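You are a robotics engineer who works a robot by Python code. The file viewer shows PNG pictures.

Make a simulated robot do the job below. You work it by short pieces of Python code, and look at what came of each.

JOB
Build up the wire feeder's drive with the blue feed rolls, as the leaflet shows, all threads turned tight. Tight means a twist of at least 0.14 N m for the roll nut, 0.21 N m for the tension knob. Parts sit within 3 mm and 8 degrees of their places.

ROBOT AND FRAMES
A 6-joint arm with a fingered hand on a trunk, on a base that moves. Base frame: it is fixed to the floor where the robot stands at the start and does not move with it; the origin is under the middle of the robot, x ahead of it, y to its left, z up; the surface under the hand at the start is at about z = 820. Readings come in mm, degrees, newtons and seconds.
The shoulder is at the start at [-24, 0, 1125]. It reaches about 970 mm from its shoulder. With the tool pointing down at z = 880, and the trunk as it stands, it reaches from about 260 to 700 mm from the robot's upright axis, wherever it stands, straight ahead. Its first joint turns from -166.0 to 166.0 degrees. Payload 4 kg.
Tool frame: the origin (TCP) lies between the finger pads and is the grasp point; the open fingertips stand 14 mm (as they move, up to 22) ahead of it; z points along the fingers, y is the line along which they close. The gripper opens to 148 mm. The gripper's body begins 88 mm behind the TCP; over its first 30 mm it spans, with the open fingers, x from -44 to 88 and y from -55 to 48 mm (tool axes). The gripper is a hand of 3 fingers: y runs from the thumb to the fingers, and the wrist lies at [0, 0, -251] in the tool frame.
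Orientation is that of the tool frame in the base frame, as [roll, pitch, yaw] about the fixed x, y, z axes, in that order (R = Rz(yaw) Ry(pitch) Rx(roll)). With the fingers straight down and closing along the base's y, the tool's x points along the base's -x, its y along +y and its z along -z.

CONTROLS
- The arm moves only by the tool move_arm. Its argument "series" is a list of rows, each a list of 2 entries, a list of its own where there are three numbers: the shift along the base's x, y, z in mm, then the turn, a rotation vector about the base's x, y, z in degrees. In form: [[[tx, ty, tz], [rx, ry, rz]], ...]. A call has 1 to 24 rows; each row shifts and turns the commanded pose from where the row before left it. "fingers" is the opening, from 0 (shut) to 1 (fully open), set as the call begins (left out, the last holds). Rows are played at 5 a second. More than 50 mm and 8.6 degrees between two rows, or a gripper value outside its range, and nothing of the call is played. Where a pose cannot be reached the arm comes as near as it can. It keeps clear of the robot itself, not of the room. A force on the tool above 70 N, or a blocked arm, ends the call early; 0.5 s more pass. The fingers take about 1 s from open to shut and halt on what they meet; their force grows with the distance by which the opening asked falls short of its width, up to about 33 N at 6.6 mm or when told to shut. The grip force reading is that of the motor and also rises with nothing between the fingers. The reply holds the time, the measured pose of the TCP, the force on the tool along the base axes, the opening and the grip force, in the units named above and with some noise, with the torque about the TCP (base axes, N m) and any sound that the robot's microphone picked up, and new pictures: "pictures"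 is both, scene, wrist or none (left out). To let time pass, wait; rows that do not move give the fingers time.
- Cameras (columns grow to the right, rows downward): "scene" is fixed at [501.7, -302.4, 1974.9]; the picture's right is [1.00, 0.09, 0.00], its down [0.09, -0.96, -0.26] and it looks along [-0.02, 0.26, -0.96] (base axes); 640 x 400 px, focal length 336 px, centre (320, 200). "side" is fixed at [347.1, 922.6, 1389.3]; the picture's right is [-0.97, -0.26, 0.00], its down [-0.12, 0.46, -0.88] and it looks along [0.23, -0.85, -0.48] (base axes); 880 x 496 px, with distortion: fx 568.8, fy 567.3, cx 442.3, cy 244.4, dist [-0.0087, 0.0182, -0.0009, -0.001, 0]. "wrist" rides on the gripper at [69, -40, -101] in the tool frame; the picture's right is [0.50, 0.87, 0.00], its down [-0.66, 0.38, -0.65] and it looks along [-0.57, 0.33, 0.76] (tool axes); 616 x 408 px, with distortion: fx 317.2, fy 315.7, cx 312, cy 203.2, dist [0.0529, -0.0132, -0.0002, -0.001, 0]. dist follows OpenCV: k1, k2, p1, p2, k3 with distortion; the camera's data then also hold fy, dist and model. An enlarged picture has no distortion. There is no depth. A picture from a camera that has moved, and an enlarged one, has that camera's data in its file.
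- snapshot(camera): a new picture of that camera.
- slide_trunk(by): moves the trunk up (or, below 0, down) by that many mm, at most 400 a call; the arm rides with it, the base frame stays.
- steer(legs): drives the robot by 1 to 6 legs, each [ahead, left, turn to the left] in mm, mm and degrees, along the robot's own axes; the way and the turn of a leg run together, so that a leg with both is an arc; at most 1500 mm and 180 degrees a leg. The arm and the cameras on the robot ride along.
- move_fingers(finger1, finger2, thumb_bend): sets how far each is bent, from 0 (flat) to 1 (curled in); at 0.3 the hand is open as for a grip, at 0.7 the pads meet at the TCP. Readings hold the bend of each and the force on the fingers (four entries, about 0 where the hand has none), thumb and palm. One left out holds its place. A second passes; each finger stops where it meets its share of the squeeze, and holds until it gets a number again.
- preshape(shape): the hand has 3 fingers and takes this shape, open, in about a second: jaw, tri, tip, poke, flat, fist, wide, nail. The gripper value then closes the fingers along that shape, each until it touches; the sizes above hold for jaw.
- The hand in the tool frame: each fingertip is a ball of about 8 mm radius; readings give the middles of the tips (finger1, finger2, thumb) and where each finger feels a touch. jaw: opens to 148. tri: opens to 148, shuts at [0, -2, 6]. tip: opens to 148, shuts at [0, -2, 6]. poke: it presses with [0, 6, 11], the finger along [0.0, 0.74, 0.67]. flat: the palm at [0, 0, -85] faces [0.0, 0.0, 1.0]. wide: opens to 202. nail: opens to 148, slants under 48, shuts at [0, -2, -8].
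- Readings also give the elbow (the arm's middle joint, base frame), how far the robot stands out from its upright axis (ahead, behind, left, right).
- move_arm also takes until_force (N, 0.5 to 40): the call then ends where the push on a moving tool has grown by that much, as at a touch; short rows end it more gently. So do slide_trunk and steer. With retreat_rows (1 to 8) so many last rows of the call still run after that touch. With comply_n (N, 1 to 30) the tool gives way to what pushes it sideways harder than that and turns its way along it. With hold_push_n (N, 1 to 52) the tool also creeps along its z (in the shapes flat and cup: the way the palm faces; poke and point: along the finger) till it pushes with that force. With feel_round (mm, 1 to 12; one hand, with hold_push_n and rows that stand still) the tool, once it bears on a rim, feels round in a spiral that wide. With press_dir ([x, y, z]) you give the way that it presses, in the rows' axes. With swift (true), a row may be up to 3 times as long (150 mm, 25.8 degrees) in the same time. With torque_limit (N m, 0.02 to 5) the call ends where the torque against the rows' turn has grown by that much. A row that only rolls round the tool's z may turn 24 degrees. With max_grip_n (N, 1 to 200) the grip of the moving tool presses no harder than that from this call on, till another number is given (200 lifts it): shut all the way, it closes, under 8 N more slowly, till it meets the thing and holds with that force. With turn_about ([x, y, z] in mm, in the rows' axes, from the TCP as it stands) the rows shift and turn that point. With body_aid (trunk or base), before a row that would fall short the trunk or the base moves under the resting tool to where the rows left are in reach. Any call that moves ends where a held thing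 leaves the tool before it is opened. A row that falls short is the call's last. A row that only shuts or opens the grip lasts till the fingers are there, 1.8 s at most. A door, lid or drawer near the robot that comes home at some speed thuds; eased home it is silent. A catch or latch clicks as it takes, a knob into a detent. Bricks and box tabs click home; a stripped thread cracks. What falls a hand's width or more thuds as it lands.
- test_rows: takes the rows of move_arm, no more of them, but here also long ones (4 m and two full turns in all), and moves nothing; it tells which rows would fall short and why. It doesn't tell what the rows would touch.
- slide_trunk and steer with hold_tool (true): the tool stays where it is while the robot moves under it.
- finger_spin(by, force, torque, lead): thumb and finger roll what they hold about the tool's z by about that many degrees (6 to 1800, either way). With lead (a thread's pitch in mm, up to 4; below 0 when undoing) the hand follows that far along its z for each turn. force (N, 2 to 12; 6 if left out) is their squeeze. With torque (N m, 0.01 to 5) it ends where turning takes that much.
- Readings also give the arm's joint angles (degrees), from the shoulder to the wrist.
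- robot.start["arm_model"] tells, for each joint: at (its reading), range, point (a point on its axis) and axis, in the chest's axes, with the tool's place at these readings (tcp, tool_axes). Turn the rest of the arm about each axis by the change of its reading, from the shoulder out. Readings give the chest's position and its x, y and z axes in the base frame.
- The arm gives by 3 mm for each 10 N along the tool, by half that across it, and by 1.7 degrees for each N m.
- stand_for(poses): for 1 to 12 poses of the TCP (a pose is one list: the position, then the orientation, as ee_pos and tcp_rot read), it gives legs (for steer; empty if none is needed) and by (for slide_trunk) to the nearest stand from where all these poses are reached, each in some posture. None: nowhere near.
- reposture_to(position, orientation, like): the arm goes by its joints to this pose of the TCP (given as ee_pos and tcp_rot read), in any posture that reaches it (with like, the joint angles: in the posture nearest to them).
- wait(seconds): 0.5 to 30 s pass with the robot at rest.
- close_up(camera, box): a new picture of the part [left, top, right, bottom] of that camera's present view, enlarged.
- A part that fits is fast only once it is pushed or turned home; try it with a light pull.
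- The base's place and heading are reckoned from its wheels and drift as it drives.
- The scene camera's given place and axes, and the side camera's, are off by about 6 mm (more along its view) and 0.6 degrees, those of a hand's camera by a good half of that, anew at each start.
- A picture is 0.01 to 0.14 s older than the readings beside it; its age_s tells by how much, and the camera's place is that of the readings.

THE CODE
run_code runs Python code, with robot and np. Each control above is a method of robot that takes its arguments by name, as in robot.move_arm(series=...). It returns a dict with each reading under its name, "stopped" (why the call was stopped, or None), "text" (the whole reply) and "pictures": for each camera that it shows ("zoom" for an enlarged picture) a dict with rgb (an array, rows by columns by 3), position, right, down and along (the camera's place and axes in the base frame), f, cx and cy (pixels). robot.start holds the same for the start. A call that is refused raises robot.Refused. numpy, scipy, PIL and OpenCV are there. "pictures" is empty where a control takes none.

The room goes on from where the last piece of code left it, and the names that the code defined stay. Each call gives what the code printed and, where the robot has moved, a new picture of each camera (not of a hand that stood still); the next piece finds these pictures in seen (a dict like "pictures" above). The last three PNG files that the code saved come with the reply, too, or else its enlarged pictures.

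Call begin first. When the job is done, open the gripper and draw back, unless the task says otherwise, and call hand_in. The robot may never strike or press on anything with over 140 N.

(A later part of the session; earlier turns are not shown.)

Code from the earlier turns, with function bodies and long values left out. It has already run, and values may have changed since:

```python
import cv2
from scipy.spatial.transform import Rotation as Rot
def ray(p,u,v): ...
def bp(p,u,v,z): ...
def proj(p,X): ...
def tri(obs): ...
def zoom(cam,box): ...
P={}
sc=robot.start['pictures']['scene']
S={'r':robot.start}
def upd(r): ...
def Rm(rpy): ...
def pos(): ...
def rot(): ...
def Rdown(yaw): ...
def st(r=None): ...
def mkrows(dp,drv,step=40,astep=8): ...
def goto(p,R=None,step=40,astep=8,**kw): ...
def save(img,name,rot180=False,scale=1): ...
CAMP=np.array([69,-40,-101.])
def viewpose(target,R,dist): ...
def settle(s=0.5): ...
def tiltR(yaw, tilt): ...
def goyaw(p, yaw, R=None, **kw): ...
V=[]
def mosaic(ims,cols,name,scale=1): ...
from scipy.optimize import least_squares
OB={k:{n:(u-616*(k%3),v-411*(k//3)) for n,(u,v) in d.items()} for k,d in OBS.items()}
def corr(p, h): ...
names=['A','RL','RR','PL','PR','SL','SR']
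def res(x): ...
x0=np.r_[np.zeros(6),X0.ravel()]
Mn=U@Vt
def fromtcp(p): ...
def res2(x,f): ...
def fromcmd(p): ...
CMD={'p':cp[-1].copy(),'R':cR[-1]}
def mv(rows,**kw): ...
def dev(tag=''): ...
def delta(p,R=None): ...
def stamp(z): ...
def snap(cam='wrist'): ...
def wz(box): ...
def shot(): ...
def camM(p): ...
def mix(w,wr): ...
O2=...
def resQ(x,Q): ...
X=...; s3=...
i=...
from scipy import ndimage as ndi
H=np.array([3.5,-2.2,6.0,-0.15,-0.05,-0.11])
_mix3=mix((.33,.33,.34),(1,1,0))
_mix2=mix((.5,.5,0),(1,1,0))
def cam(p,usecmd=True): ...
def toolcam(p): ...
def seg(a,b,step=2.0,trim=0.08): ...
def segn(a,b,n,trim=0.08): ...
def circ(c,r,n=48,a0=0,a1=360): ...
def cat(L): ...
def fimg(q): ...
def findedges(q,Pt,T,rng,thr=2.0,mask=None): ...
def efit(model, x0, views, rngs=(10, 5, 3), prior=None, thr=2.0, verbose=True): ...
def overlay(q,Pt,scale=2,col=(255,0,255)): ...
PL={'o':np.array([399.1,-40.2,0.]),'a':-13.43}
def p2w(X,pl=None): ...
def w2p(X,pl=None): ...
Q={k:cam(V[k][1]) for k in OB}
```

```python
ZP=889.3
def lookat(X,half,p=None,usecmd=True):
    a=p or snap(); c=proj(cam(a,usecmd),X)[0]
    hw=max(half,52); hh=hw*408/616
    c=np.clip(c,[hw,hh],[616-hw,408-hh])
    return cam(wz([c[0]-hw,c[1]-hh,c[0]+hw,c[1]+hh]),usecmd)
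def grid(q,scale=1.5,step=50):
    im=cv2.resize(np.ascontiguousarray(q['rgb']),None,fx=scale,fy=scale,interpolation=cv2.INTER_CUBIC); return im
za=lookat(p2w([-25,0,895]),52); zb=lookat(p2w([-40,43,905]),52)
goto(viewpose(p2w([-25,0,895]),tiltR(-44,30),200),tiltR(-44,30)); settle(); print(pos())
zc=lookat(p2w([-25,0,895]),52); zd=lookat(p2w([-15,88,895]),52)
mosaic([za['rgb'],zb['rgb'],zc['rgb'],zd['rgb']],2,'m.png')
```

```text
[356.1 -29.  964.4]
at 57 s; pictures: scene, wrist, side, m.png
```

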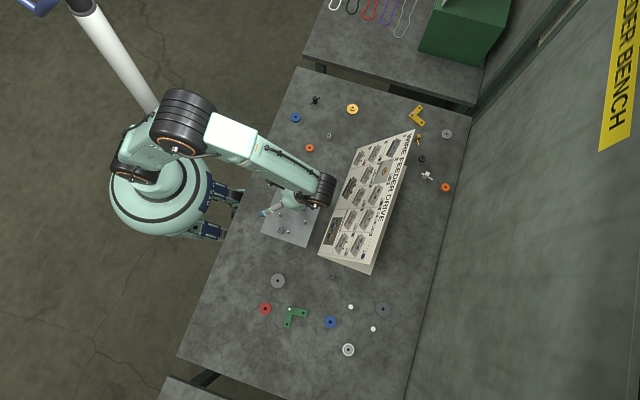

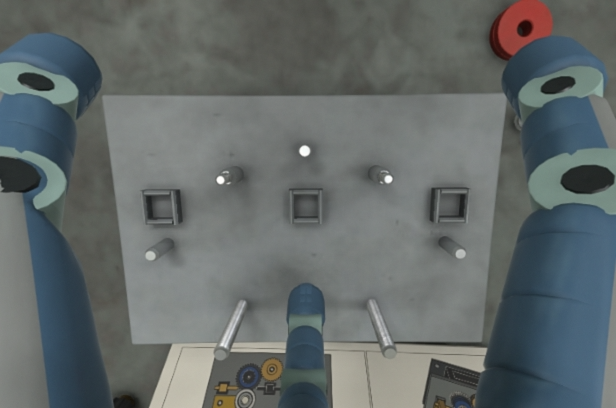

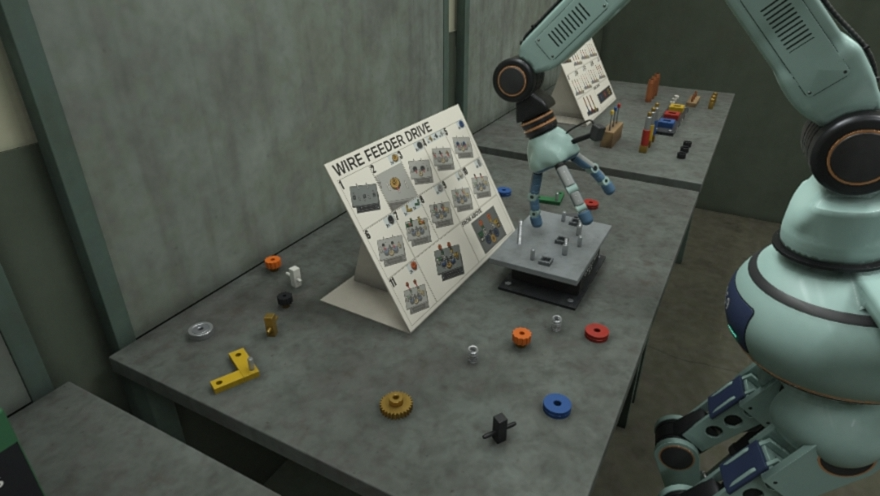

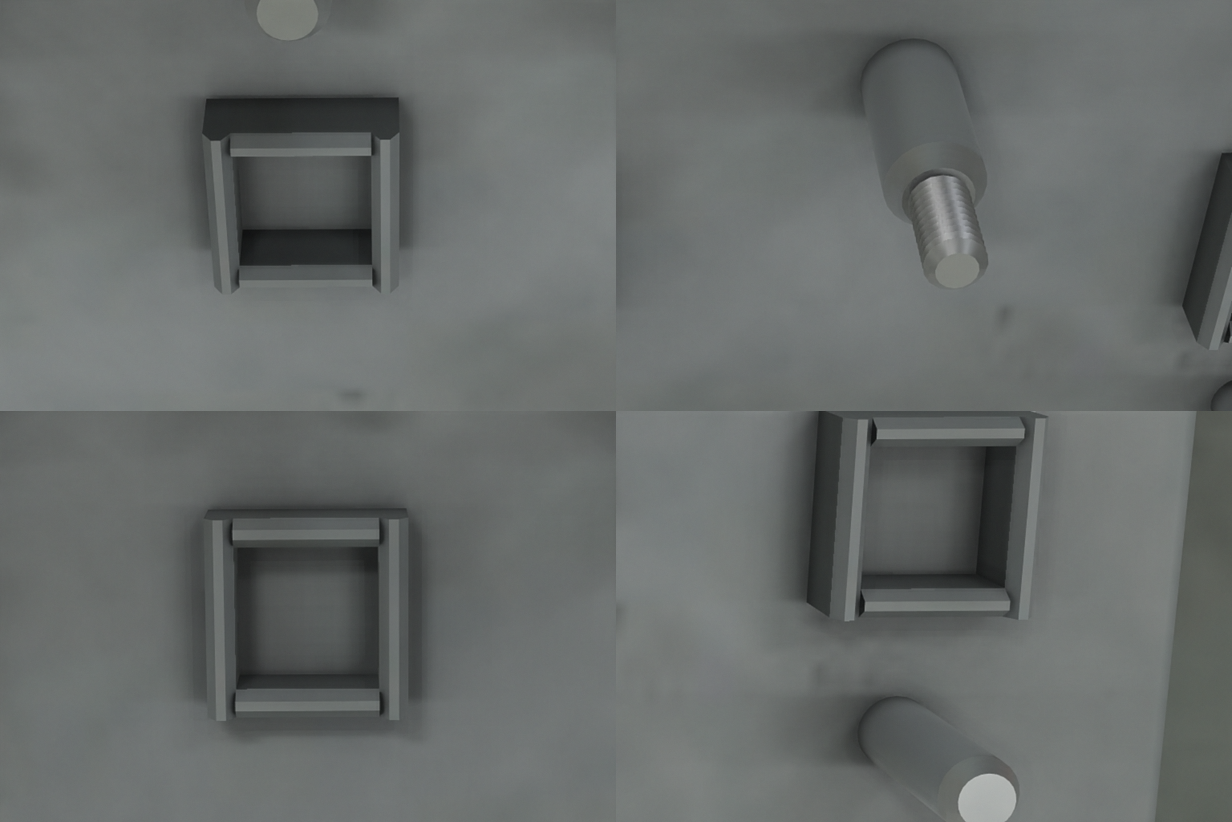

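```python
st()
goto(CMD['p']+[0,0,70]); goto([330,-20,1020],Rdown(-44)); st()
for a,b in [((216,139),(217,108)),((385,139),(393,108)),((226,293),(221,309)),((385,292),(393,308))]:
    Xc,e=tri([(za,*a),(zc,*b)]); print(w2p(Xc),e)
print('base front',w2p(bp(za,207,99,ZP)),w2p(bp(za,398,98,ZP)),w2p(bp(zc,209,98,ZP)),w2p(bp(zc,406,98,ZP)))
print('inner floor',w2p(bp(za,243,229,ZP)),w2p(bp(za,371,229,ZP)),w2p(bp(zc,238,264,ZP)),w2p(bp(zc,377,264,ZP)))
print('left socket',w2p(bp(zd,978-616,573-411,ZP)),w2p(bp(zd,808-616,602-411,ZP)))
print('pin A',w2p(bp(za,257,13,910.5)),w2p(bp(za,318,13,910.5)))
print('PL',w2p(bp(zd,958-616,798-411,910.5)),w2p(bp(zd,1016-616,798-411,910.5)),w2p(bp(zd,859-616,733-411,ZP)))
print('RL',w2p(bp(zb,957-616,271,921.5)),w2p(bp(zb,921-616,262,920.5)),w2p(bp(zb,988-616,262,920.5)),w2p(bp(zb,862-616,82,ZP)),w2p(bp(zb,962-616,82,ZP)))
for z in (907,909,911): print(z,w2p(bp(zb,937-616,184,z)))
```

```text
t 56.8 pos [356.1, -29.0, 964.4] rot [-163.8, -25.7, 132.5] F [0.1, -1.1, -0.3] T [0.01, -0.01, -0.04] w 148.1 gf 0.0 stop None
t 58.9 pos [330.7, -20.5, 1020.0] rot [-179.9, -0.3, 136.0] F [-0.1, -0.5, -0.1] T [-0.01, 0.0, -0.02] w 148.1 gf 0.0 stop None
[-35.68  -9.07 897.35] [[0.8, 0.0], [-0.8, -0.0]]
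[-35.6    8.66 897.39] [[0.9, 0.0], [-1.0, -0.0]]
[-14.79  -9.11 897.41] [[1.5, 0.0], [-1.7, -0.1]]
[-14.8    8.65 897.35] [[1.0, 0.0], [-1.1, -0.0]]
base front [-35.32 -10.67 889.3 ] [-35.33   9.99 889.3 ] [-35.53 -10.38 889.3 ] [-35.43  10.32 889.3 ]
inner floor [-17.57  -7.67 889.3 ] [-17.5    6.97 889.3 ] [-17.61  -7.61 889.3 ] [-17.54   7.25 889.3 ]
left socket [-17.91  95.69 889.3 ] [-14.81  77.83 889.3 ]
pin A [-58.8   -3.16 910.5 ] [-58.76   2.42 910.5 ]
PL [ -0.48  85.68 910.5 ] [ -0.46  91.31 910.5 ] [ -0.21  84.3  889.3 ]
RL [-44.17  42.89 921.5 ] [-44.47  39.7  920.5 ] [-44.44  45.85 920.5 ] [-44.55  37.9  889.3 ] [-44.49  48.33 889.3 ]
907 [-43.83  43.22 907.  ]
909 [-45.2   42.76 909.  ]
911 [-46.58  42.3  911.  ]
at 59 s; pictures: scene, wrist, side
```

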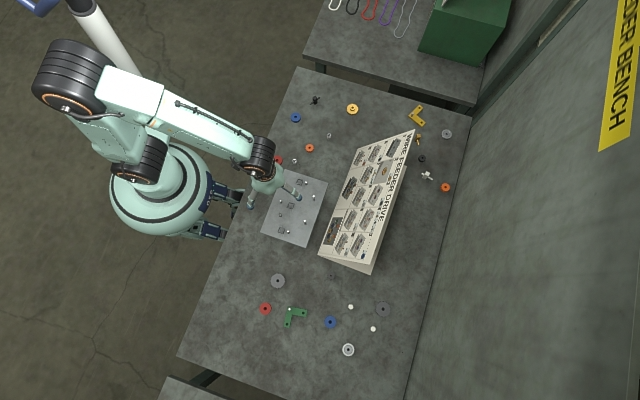

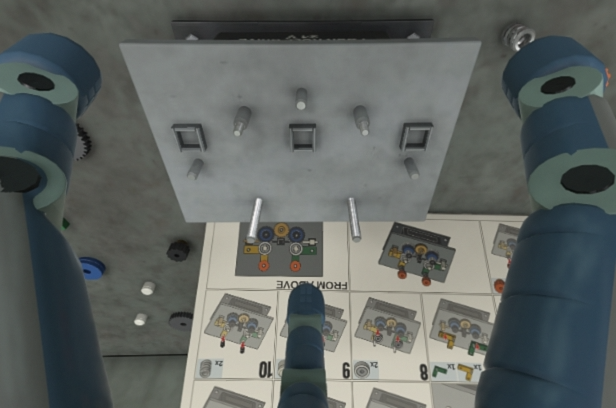

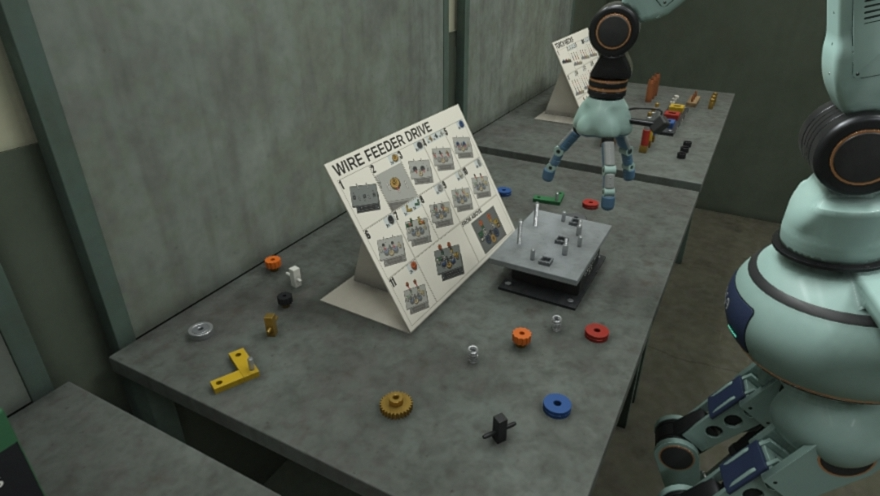

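```python
def fing(f,n=1,**kw):
    return mv([[[0,0,0],[0,0,0]]]*n,fingers=float(f),**kw)
ims=[];ims2=[]
sd=robot.start['pictures']['side']
def sidez(X,half=74):
    c=proj(sd,X)[0]; return zoom('side',[c[0]-half,c[1]-half*0.564,c[0]+half,c[1]+half*0.564])
FT={}
for sh in ['jaw','tri','tip','nail']:
    upd(robot.preshape(shape=sh))
    for f in [0.4,0.3,0.2,0.1,0]:
        r=fing(f); r=settle(); FT[sh,f]=np.array(r['fingertips']); print(sh,f,r['gripper_width'],r['grip_force'],r['bend'],r['fingertips'])
        if sh in('tip','nail') and f in (0.3,0.1):
            ims.append(sidez(CMD['p']+[0,0,25])['rgb'][:,200:680]); ims2.append(snap()['rgb'])
mosaic(ims,4,'m.png'); mosaic(ims2,2,'m2.png')
```

```text
jaw 0.4 59.8 0.1 [0.54, 0.54, 0.54] [[33.0, 18.9, 5.9], [-33.2, 18.6, 5.8], [-0.6, -38.1, 6.0]]
jaw 0.3 45.2 0.0 [0.58, 0.58, 0.58] [[25.4, 15.3, 6.5], [-26.3, 14.5, 6.2], [0.3, -30.5, 6.3]]
jaw 0.2 30.4 0.0 [0.62, 0.62, 0.61] [[20.4, 11.0, 6.0], [-20.2, 10.5, 5.4], [0.1, -22.9, 5.3]]
jaw 0.1 14.1 0.1 [0.66, 0.66, 0.66] [[12.5, 7.3, 5.5], [-12.5, 6.6, 6.4], [0.1, -15.7, 6.1]]
jaw 0 0.0 32.9 [0.71, 0.71, 0.7] [[4.8, 3.6, 5.7], [-5.5, 4.1, 6.3], [-0.8, -4.4, 5.2]]
tri 0.4 59.0 0.0 [0.54, 0.54, 0.54] [[32.5, 19.3, 5.5], [-32.3, 18.3, 6.1], [-0.3, -37.0, 6.4]]
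tri 0.3 44.5 0.0 [0.58, 0.58, 0.58] [[25.5, 15.9, 6.3], [-26.0, 14.7, 6.2], [-1.2, -29.6, 5.6]]
tri 0.2 29.8 0.0 [0.62, 0.62, 0.62] [[20.0, 11.8, 6.1], [-20.3, 11.9, 5.9], [-0.2, -22.2, 5.5]]
tri 0.1 14.4 0.0 [0.66, 0.66, 0.66] [[13.7, 8.3, 6.1], [-13.1, 8.1, 5.6], [-0.1, -14.5, 6.0]]
tri 0 0.1 32.6 [0.71, 0.71, 0.7] [[5.1, 3.9, 6.6], [-4.7, 2.9, 4.9], [0.5, -4.2, 6.0]]
tip 0.4 58.3 0.1 [0.54, 0.54, 0.54] [[32.1, 18.9, 5.8], [-32.3, 18.9, 5.4], [0.6, -38.0, 6.0]]
tip 0.3 43.0 0.1 [0.58, 0.58, 0.58] [[26.0, 15.0, 6.2], [-25.6, 14.7, 6.5], [-0.4, -30.2, 6.1]]
tip 0.2 28.6 0.1 [0.62, 0.62, 0.62] [[19.1, 11.7, 5.4], [-18.4, 11.2, 6.3], [0.4, -22.9, 5.5]]
tip 0.1 15.1 0.0 [0.66, 0.66, 0.66] [[12.8, 6.1, 6.3], [-12.5, 8.2, 5.9], [1.0, -14.6, 6.1]]
tip 0 0.0 33.3 [0.71, 0.71, 0.7] [[5.0, 3.3, 5.9], [-4.2, 4.0, 6.0], [0.2, -5.4, 5.1]]
nail 0.4 58.5 0.2 [0.56, 0.56, 0.44] [[31.9, 18.5, -2.3], [-32.3, 18.8, -1.7], [0.1, -37.1, -1.9]]
nail 0.3 42.6 0.0 [0.62, 0.62, 0.51] [[26.7, 15.5, -7.6], [-26.3, 15.0, -8.9], [-0.1, -29.7, -7.5]]
nail 0.2 27.6 0.1 [0.67, 0.67, 0.56] [[19.5, 10.7, -8.2], [-19.1, 11.0, -8.3], [-0.1, -22.2, -8.2]]
nail 0.1 14.4 0.2 [0.71, 0.71, 0.59] [[14.1, 6.9, -7.6], [-12.4, 8.2, -8.7], [-0.1, -14.8, -8.5]]
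nail 0 0.0 32.9 [0.75, 0.75, 0.84] [[4.9, 3.0, -7.8], [-4.1, 2.9, -7.3], [0.6, -6.3, -8.6]]
at 100 s; pictures: scene, wrist, side, m.png, m2.png
```

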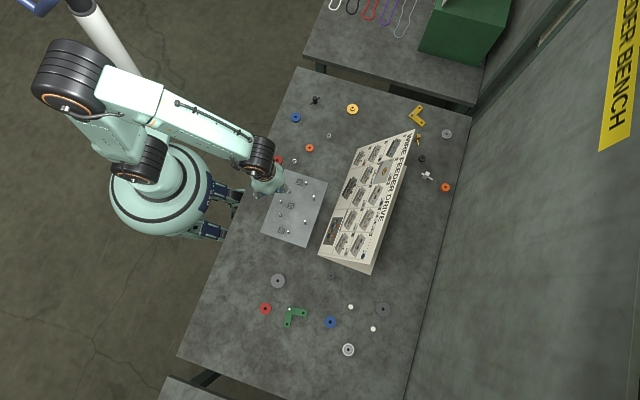

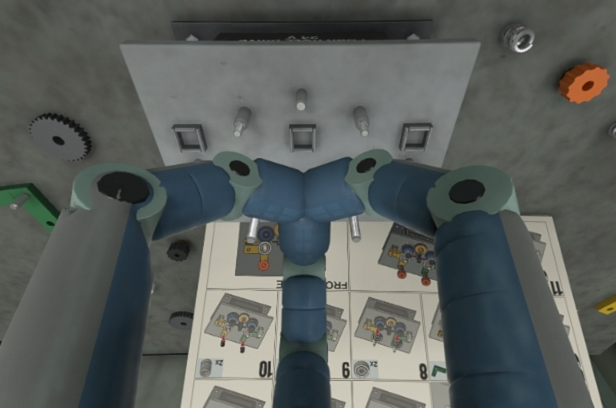

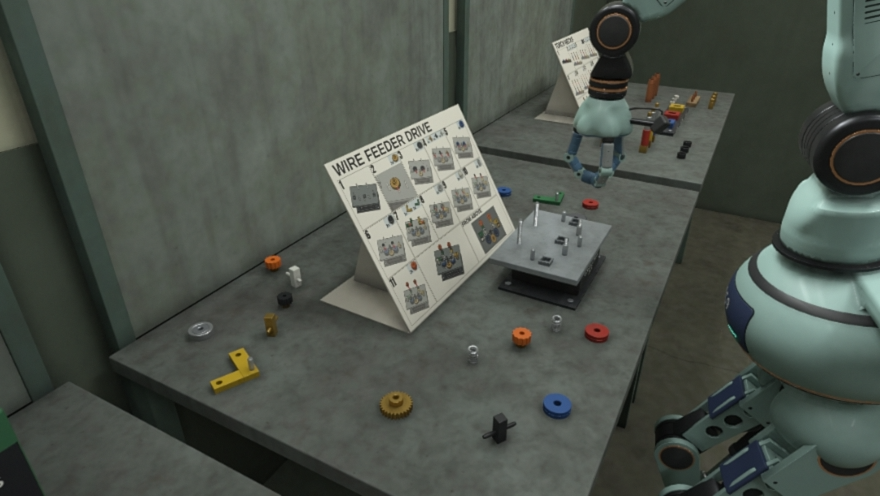

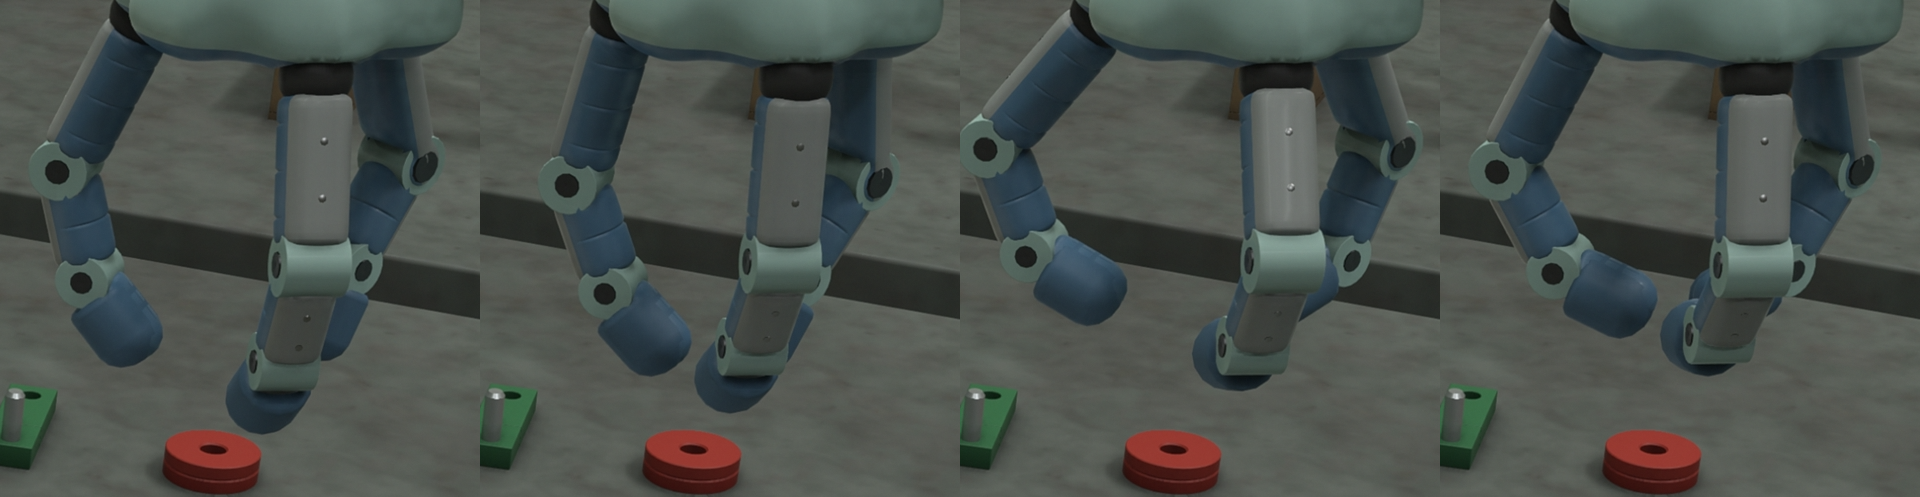

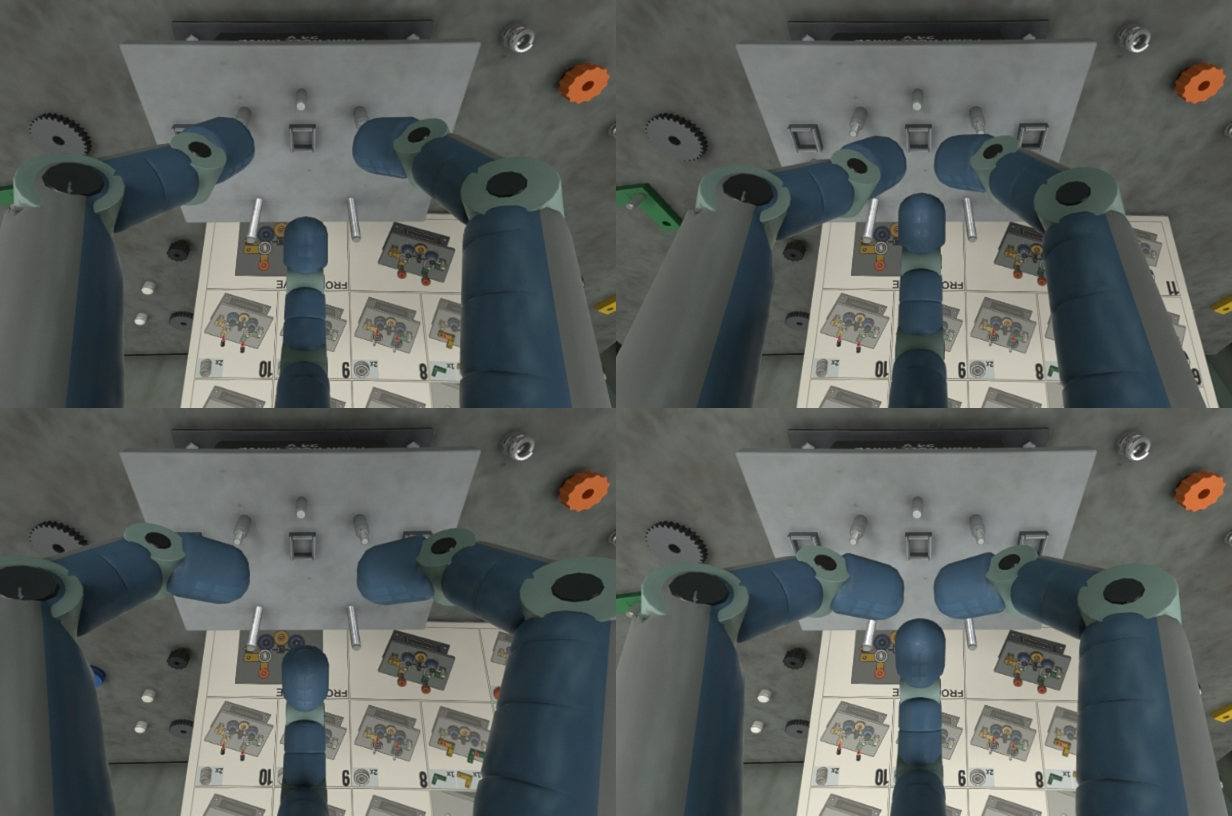

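```python
upd(robot.preshape(shape='tip')); fing(0.5)
Xc,e=tri([(sc,160,188),(sd,835,300)]); print('torso',Xc,e, 50/336*np.dot(Xc-sc['position'],sc['along']),107/568*np.dot(Xc-sd['position'],sd['along']))
print('knee L',tri([(sc,240,196),(sd,660,440)]))
a=zoom('side',[560,230,880,496]); b=zoom('scene',[90,120,290,280])
for zt in (820,821,822):
  print(zt,[w2p(bp(Q[k],u,v,zt)) for k,u,v in [(10,10,353),(10,600,346)]])
print([w2p(bp(sc,u,v,820)) for u,v in [(297,67),(178,355),(473,115),(404,399)]])
print(w2p([0,0,0]),{n:w2p(x)[:2].round(0).tolist() for n,x in P.items()})
```

```text
torso [-84.25  -7.05 857.18] [[0.4, 0.1], [0.9, -0.1]] 174.14423484839435 178.17503100597395
knee L (array([129.35,  70.23, 551.34]), [[3.7, 0.5], [9.1, -0.1]])
820 [array([-214.3 ,  214.87,  820.  ]), array([-211.6 , -195.79,  820.  ])]
821 [array([-212.94,  214.06,  821.  ]), array([-210.24, -195.08,  821.  ])]
822 [array([-211.57,  213.25,  822.  ]), array([-208.89, -194.36,  822.  ])]
[array([-205.87,  559.95,  820.  ]), array([-202.56, -557.66,  820.  ]), array([504.13, 576.21, 820.  ]), array([ 506.24, -447.34,  820.  ])]
[-397.52  -53.59    0.  ] {'guide_black': [-84.0, 429.0], 'brassgear': [61.0, 446.0], 'blue1': [-132.0, 344.0], 'spring1': [11.0, 310.0], 'knob1': [-41.0, 241.0], 'red1': [-137.0, 156.0], 'spring2': [-75.0, 173.0], 'gear1': [16.0, -242.0], 'nut1': [178.0, -169.0], 'red2': [9.0, -337.0], 'green_pin': [85.0, -313.0], 'green_h1': [130.0, -311.0], 'green_h2': [92.0, -360.0], 'blue2': [222.0, -308.0], 'cap1': [270.0, -242.0], 'cap2': [358.0, -284.0], 'gear2': [371.0, -215.0], 'bearing1': [301.0, -368.0], 'yel_pin': [282.0, 492.0], 'yel_h1': [303.0, 535.0], 'yel_h2': [324.0, 477.0], 'guide_brass': [327.0, 409.0], 'bearing2': [425.0, 461.0], 'nut2': [362.0, 337.0], 'guide_white':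 [392.0, 274.0], 'knob2': [466.0, 253.0]}
at 103 s; pictures: scene, wrist, side, 237_zoom.png, 238_zoom.png
```

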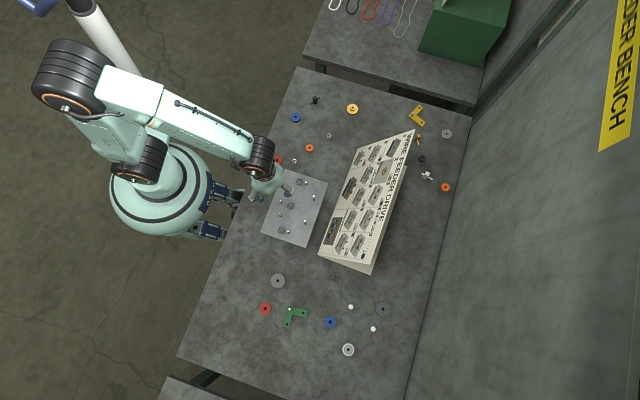

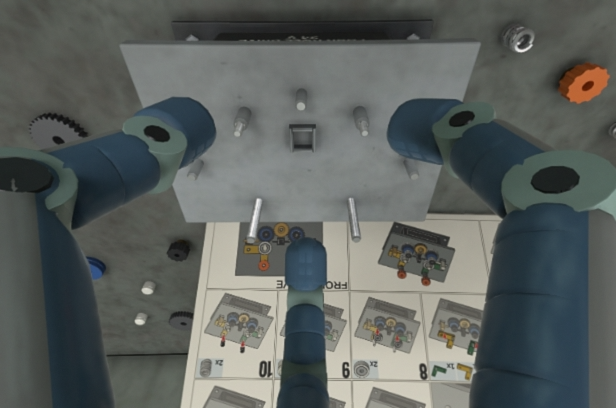

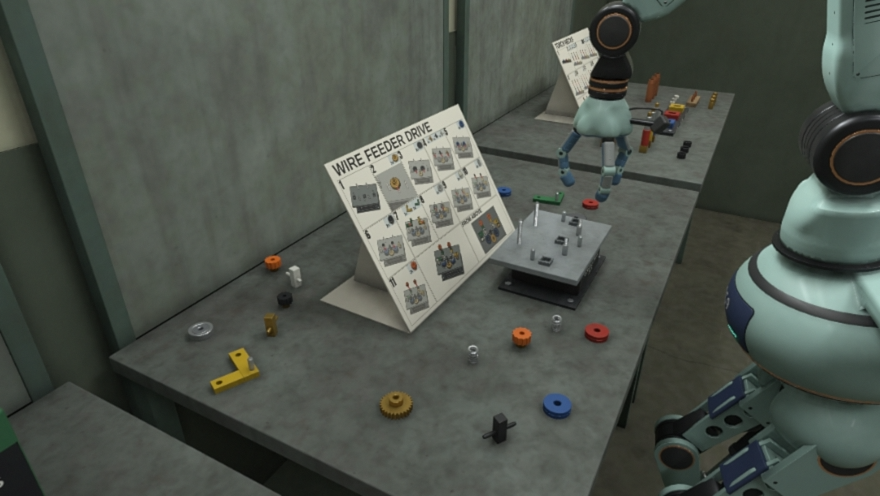

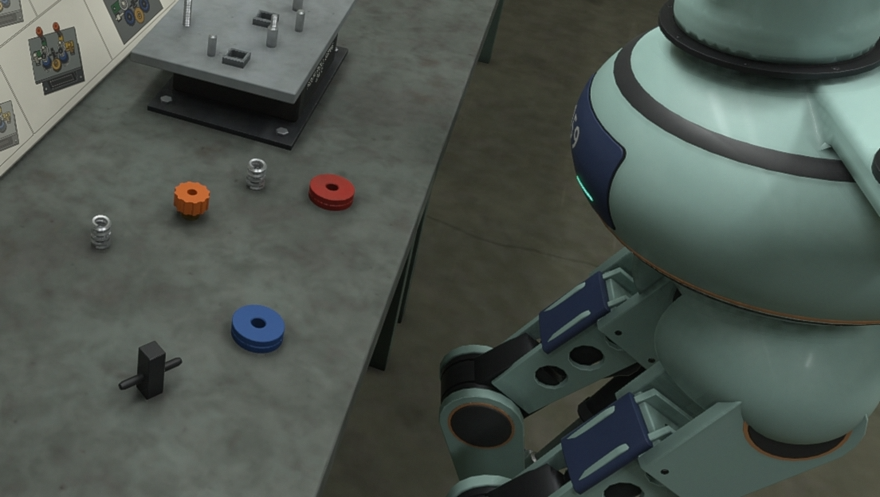

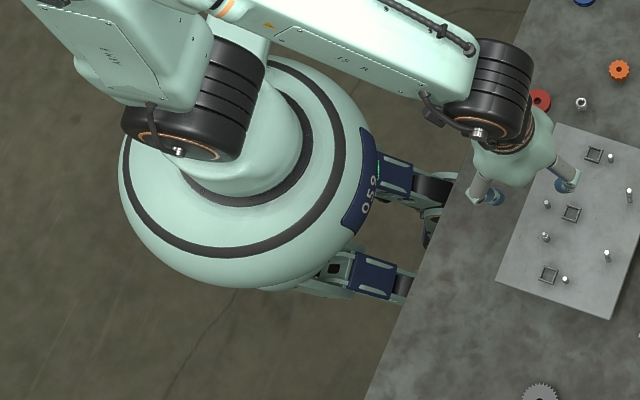

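```python
def reach(p,R):
    dp,drv=delta(p,R); return robot.test_rows(series=[[dp.tolist(),drv.tolist()]])['text']
for x in (660,680,700,720): print(x,reach([x*0.8,x*0.6,835],Rdown(0)).split('\n')[:3])
def body():
    r=S['r']; c=np.array(r['chest position']); A=np.array(r['chest axes'])
    print('base',r['robot x, y, heading'],'chest',c,'pitch',np.degrees(np.arcsin(-A[0][2])).round(1),'torso',(c+A.T@[6,0,-273.5]),'shoulder',c+A.T@[30,0,0],'out',r['stands out'],'travel',r['trunk travel left (down, up)'],'elbow',r['elbow'],r['joint angles'])
body()
r=upd(robot.slide_trunk(by=-40,hold_tool=True)); st(); body()
r=upd(robot.slide_trunk(by=-40,hold_tool=True)); st(); body()
```

```text
660 ['every row is in reach', 'fingertips at the last pose, as now bent (base frame): [[490.0, 419.0, 829.0], [566.0, 419.0, 829.0], [528.0, 352.0, 829.0]]']
680 ['every row is in reach', 'fingertips at the last pose, as now bent (base frame): [[506.0, 431.0, 829.0], [582.0, 431.0, 829.0], [544.0, 364.0, 829.0]]']
700 ['every row is in reach', 'fingertips at the last pose, as now bent (base frame): [[522.0, 443.0, 829.0], [598.0, 443.0, 829.0], [560.0, 376.0, 829.0]]']
720 ['would fall short: row 1 (row 1: the arm is stretched; short by 21.0 mm and 2.0 degrees; no clear posture reaches the last pose from here; it does with the base 100.0 mm ahead and 0.0 to the left; it does with the tool turned by [21.0, -21.0, 0.0] degrees about the base axes; with body_aid the robot looks for a place from which the rows are in reach)', 'fingertips at the last pose, as now bent (base frame): [[538.0, 455.0, 829.0], [614.0, 455.0, 829.0], [576.0, 388.0, 829.0]]']
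base [-1.2, 2.2, -0.0] chest [ -54.8   -0.5 1128.8] pitch 7.6 torso [-85.01  -0.5  856.91] shoulder [ -25.06   -0.5  1124.83] out [406.0, 278.0, 350.0, 260.0] travel [-275.0, 42.0] elbow [62.1, -1.0, 1491.9] [3.3, 0.0, 0.0, 128.0, 0.8, 44.7, -50.0]
t 104.8 pos [332.2, -18.9, 1019.1] rot [-180.0, -0.2, 136.3] F [-0.2, 0.2, -0.2] T [-0.01, -0.01, -0.01] w 74.0 gf 0.0 stop None
base [-1.1, 2.2, -0.0] chest [ -61.4    0.7 1089.9] pitch 9.4 torso [-100.01    0.7   819.06] shoulder [ -31.8     0.7  1085.02] out [407.0, 298.0, 350.0, 260.0] travel [-235.0, 82.0] elbow [37.6, 0.5, 1455.4] [3.4, -4.5, 0.0, 123.3, 0.8, 52.1, -50.0]
t 106.2 pos [331.9, -18.7, 1019.0] rot [-180.0, -0.2, 136.0] F [-0.3, -0.2, -0.4] T [-0.01, 0.03, 0.01] w 74.0 gf 0.0 stop None
base [-1.2, 2.2, -0.0] chest [ -66.7    0.3 1050.9] pitch 10.4 torso [-110.11    0.3   780.8 ] shoulder [ -37.19    0.3  1045.49] out [407.0, 309.0, 350.0, 260.0] travel [-195.0, 122.0] elbow [16.9, 1.3, 1416.9] [3.4, -7.9, 0.0, 118.8, 0.8, 58.9, -49.9]
at 106 s; pictures: scene, wrist, side
```

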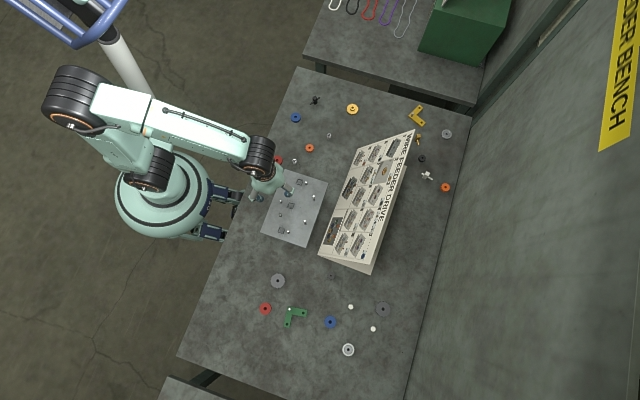

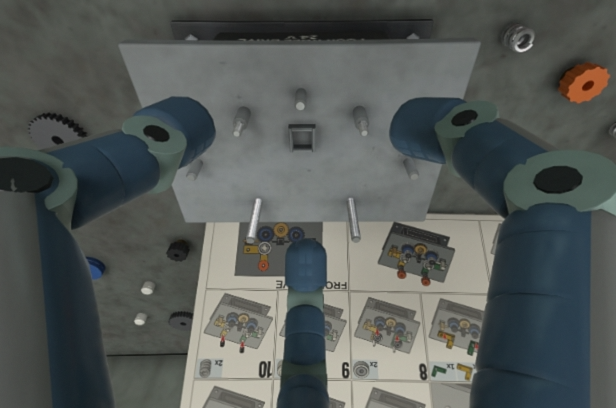

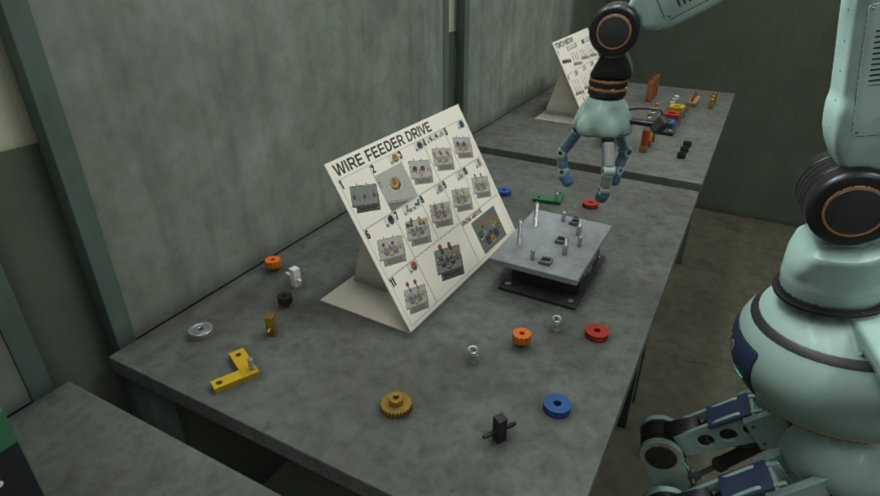

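```python
def resync():
    a=snap(); CMD['p']=0.5*(pos()+a['position']-rot().apply(CAMP)); 
upd(robot.slide_trunk(by=80,hold_tool=True)); body(); resync()
goto([300,200,1020],Rdown(-44))
R=tiltR(-60,-25)
print(reach([150,400,900],R))
goto([150,400,1000],Rdown(-60)); r=goto([150,400,900],R); S['yaw']=-60; st(); body()
```

```text
base [-1.2, 2.2, -0.0] chest [ -52.9    0.  1130.6] pitch 7.6 torso [-83.25   0.   858.71] shoulder [ -23.16    0.   1126.62] out [407.0, 278.0, 350.0, 260.0] travel [-275.0, 42.0] elbow [63.4, -2.5, 1491.9] [3.3, 0.1, 0.0, 128.1, 0.7, 44.4, -49.9]
every row is in reach
fingertips at the last pose, as now bent (base frame): [[154.0, 441.0, 887.0], [187.0, 378.0, 915.0], [115.0, 374.0, 887.0]]
t 112.8 pos [149.6, 399.2, 902.2] rot [167.0, 21.6, 117.4] F [0.1, 0.0, 0.3] T [0.02, -0.03, -0.01] w 74.1 gf 0.1 stop None
base [-1.2, 2.2, -0.0] chest [ -55.6    0.3 1129.8] pitch 7.6 torso [-85.81   0.27 857.91] shoulder [ -25.86    0.3  1125.83] out [260.0, 278.0, 512.0, 260.0] travel [-275.0, 42.0] elbow [57.4, 239.9, 1406.7] [-79.7, 34.6, 0.0, 113.2, -42.5, 49.3, 83.8]
at 113 s; pictures: scene, wrist, side
```

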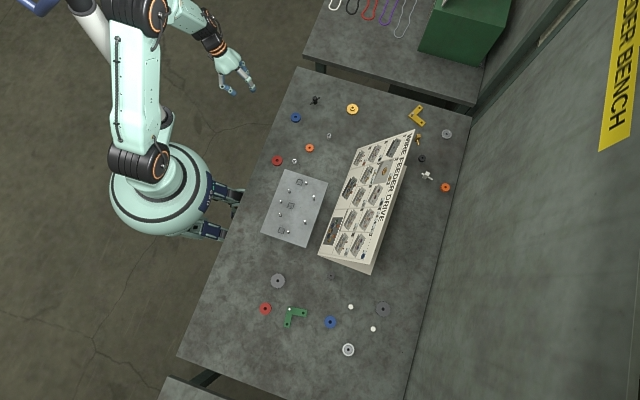

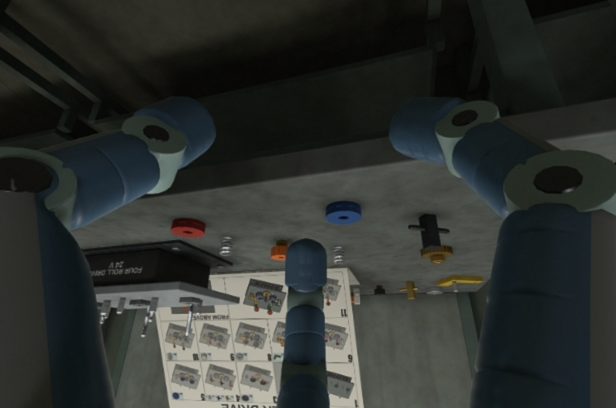

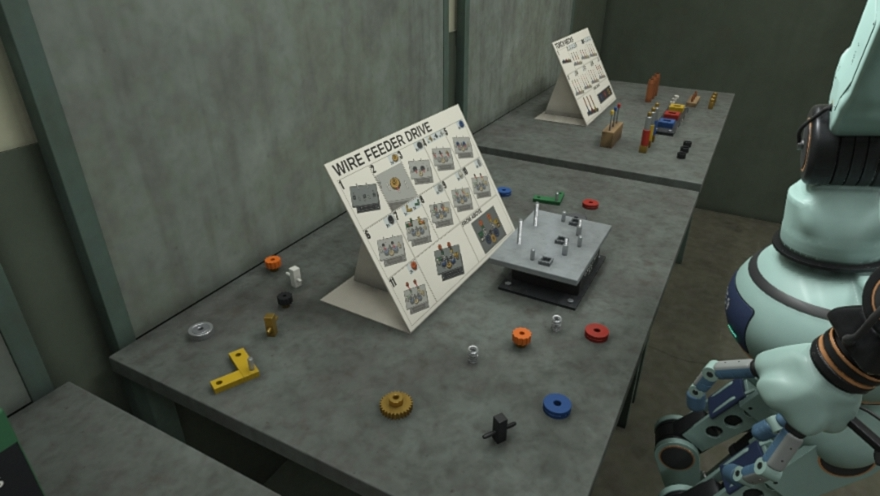

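```python
R=tiltR(-70,-25)
print(reach([120,380,720],R))
r=goto([120,380,720],R,step=25); S['yaw']=-70; fing(0.9); st(); body()
u1=cam(snap())
def bright(im,g=0.5): return (255*(im/255.)**g).astype(np.uint8)
save(bright(u1['rgb']),'a1.png',True,2)
```

```text
every row is in reach
fingertips at the last pose, as now bent (base frame): [[131.0, 420.0, 707.0], [153.0, 352.0, 735.0], [81.0, 361.0, 707.0]]
t 115.9 pos [120.0, 378.8, 720.9] rot [167.0, 21.0, 107.5] F [-1.0, -0.2, -0.1] T [0.01, 0.0, 0.0] w 132.9 gf 0.0 stop None
base [-1.2, 2.2, -0.0] chest [ -55.5    0.2 1129.8] pitch 7.6 torso [-85.74   0.2  857.91] shoulder [ -25.76    0.2  1125.83] out [260.0, 278.0, 509.0, 260.0] travel [-275.0, 42.0] elbow [60.1, 334.2, 1280.2] [-78.9, 58.6, 0.0, 108.3, -52.6, 37.2, 109.2]
at 116 s; pictures: scene, wrist, side, a1.png
```

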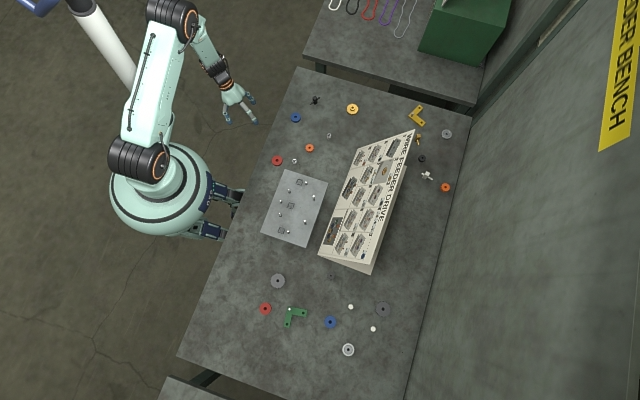

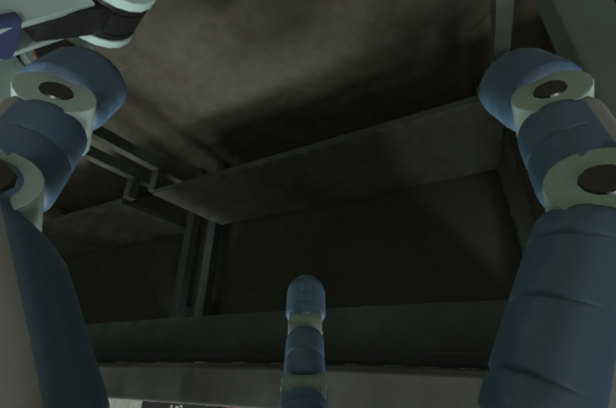

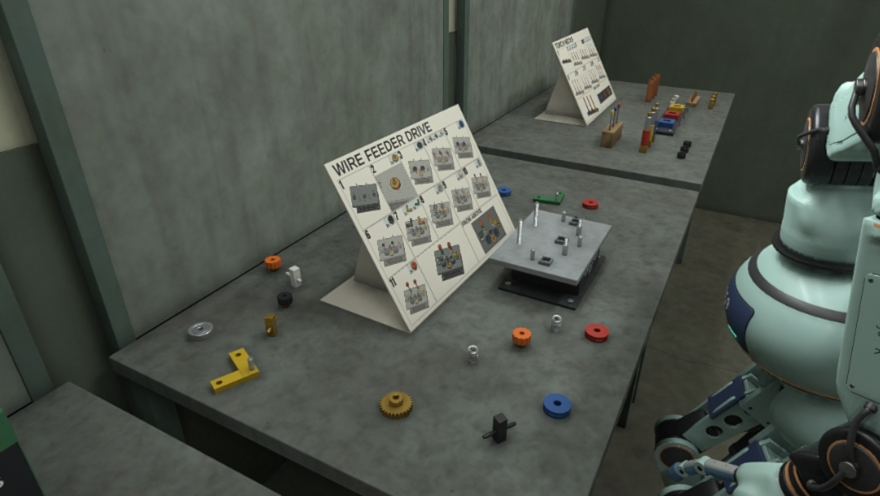

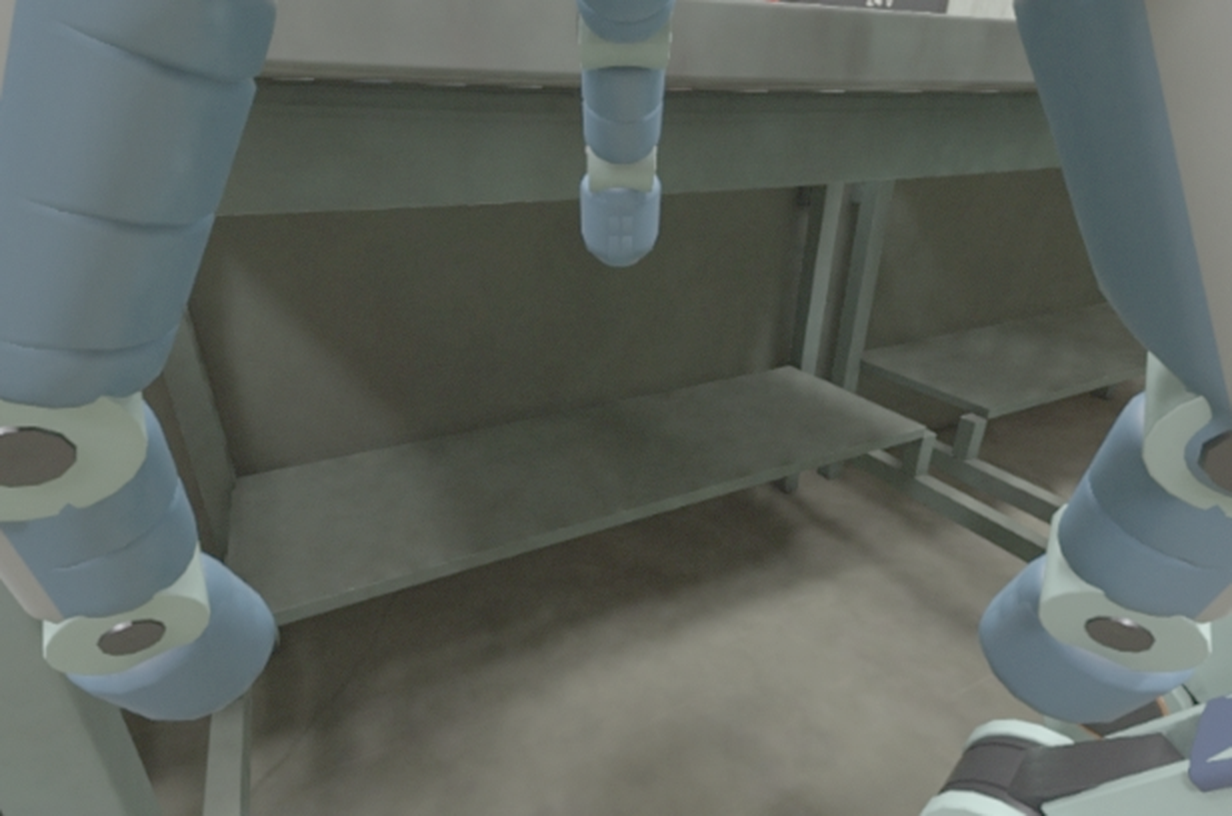

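```python
R=tiltR(-130,-25)
print(reach([90,400,760],R))
r=goto([90,400,760],R,step=25); S['yaw']=-130; st(); body()
upd(robot.slide_trunk(by=42,hold_tool=True)); settle(); body(); resync()
u2=cam(snap())
save(bright(u2['rgb'],0.7),'a1.png',False,2)
```

```text
every row is in reach
fingertips at the last pose, as now bent (base frame): [[160.0, 420.0, 740.0], [79.0, 331.0, 787.0], [32.0, 442.0, 740.0]]
t 117.9 pos [92.4, 400.6, 762.1] rot [166.8, 21.2, 47.5] F [-0.2, 0.7, -0.1] T [0.01, -0.02, 0.02] w 132.9 gf 0.0 stop None
base [-1.2, 2.2, -0.0] chest [ -55.3    0.2 1129.9] pitch 7.6 torso [-85.59   0.2  858.01] shoulder [ -25.56    0.2  1125.93] out [260.0, 278.0, 559.0, 260.0] travel [-275.0, 42.0] elbow [93.0, 320.2, 1285.5] [-73.3, 56.8, 0.0, 96.0, -12.5, 50.6, 125.0]
base [-1.2, 2.2, -0.0] chest [ -35.5    0.1 1171.9] pitch 3.8 torso [-47.45   0.1  898.61] shoulder [  -5.57    0.1  1169.93] out [260.0, 260.0, 560.0, 260.0] travel [-317.0, 0.0] elbow [90.5, 340.1, 1297.7] [-75.9, 63.7, 0.0, 93.9, -6.8, 46.6, 122.3]
at 120 s; pictures: scene, wrist, side, a1.png
```

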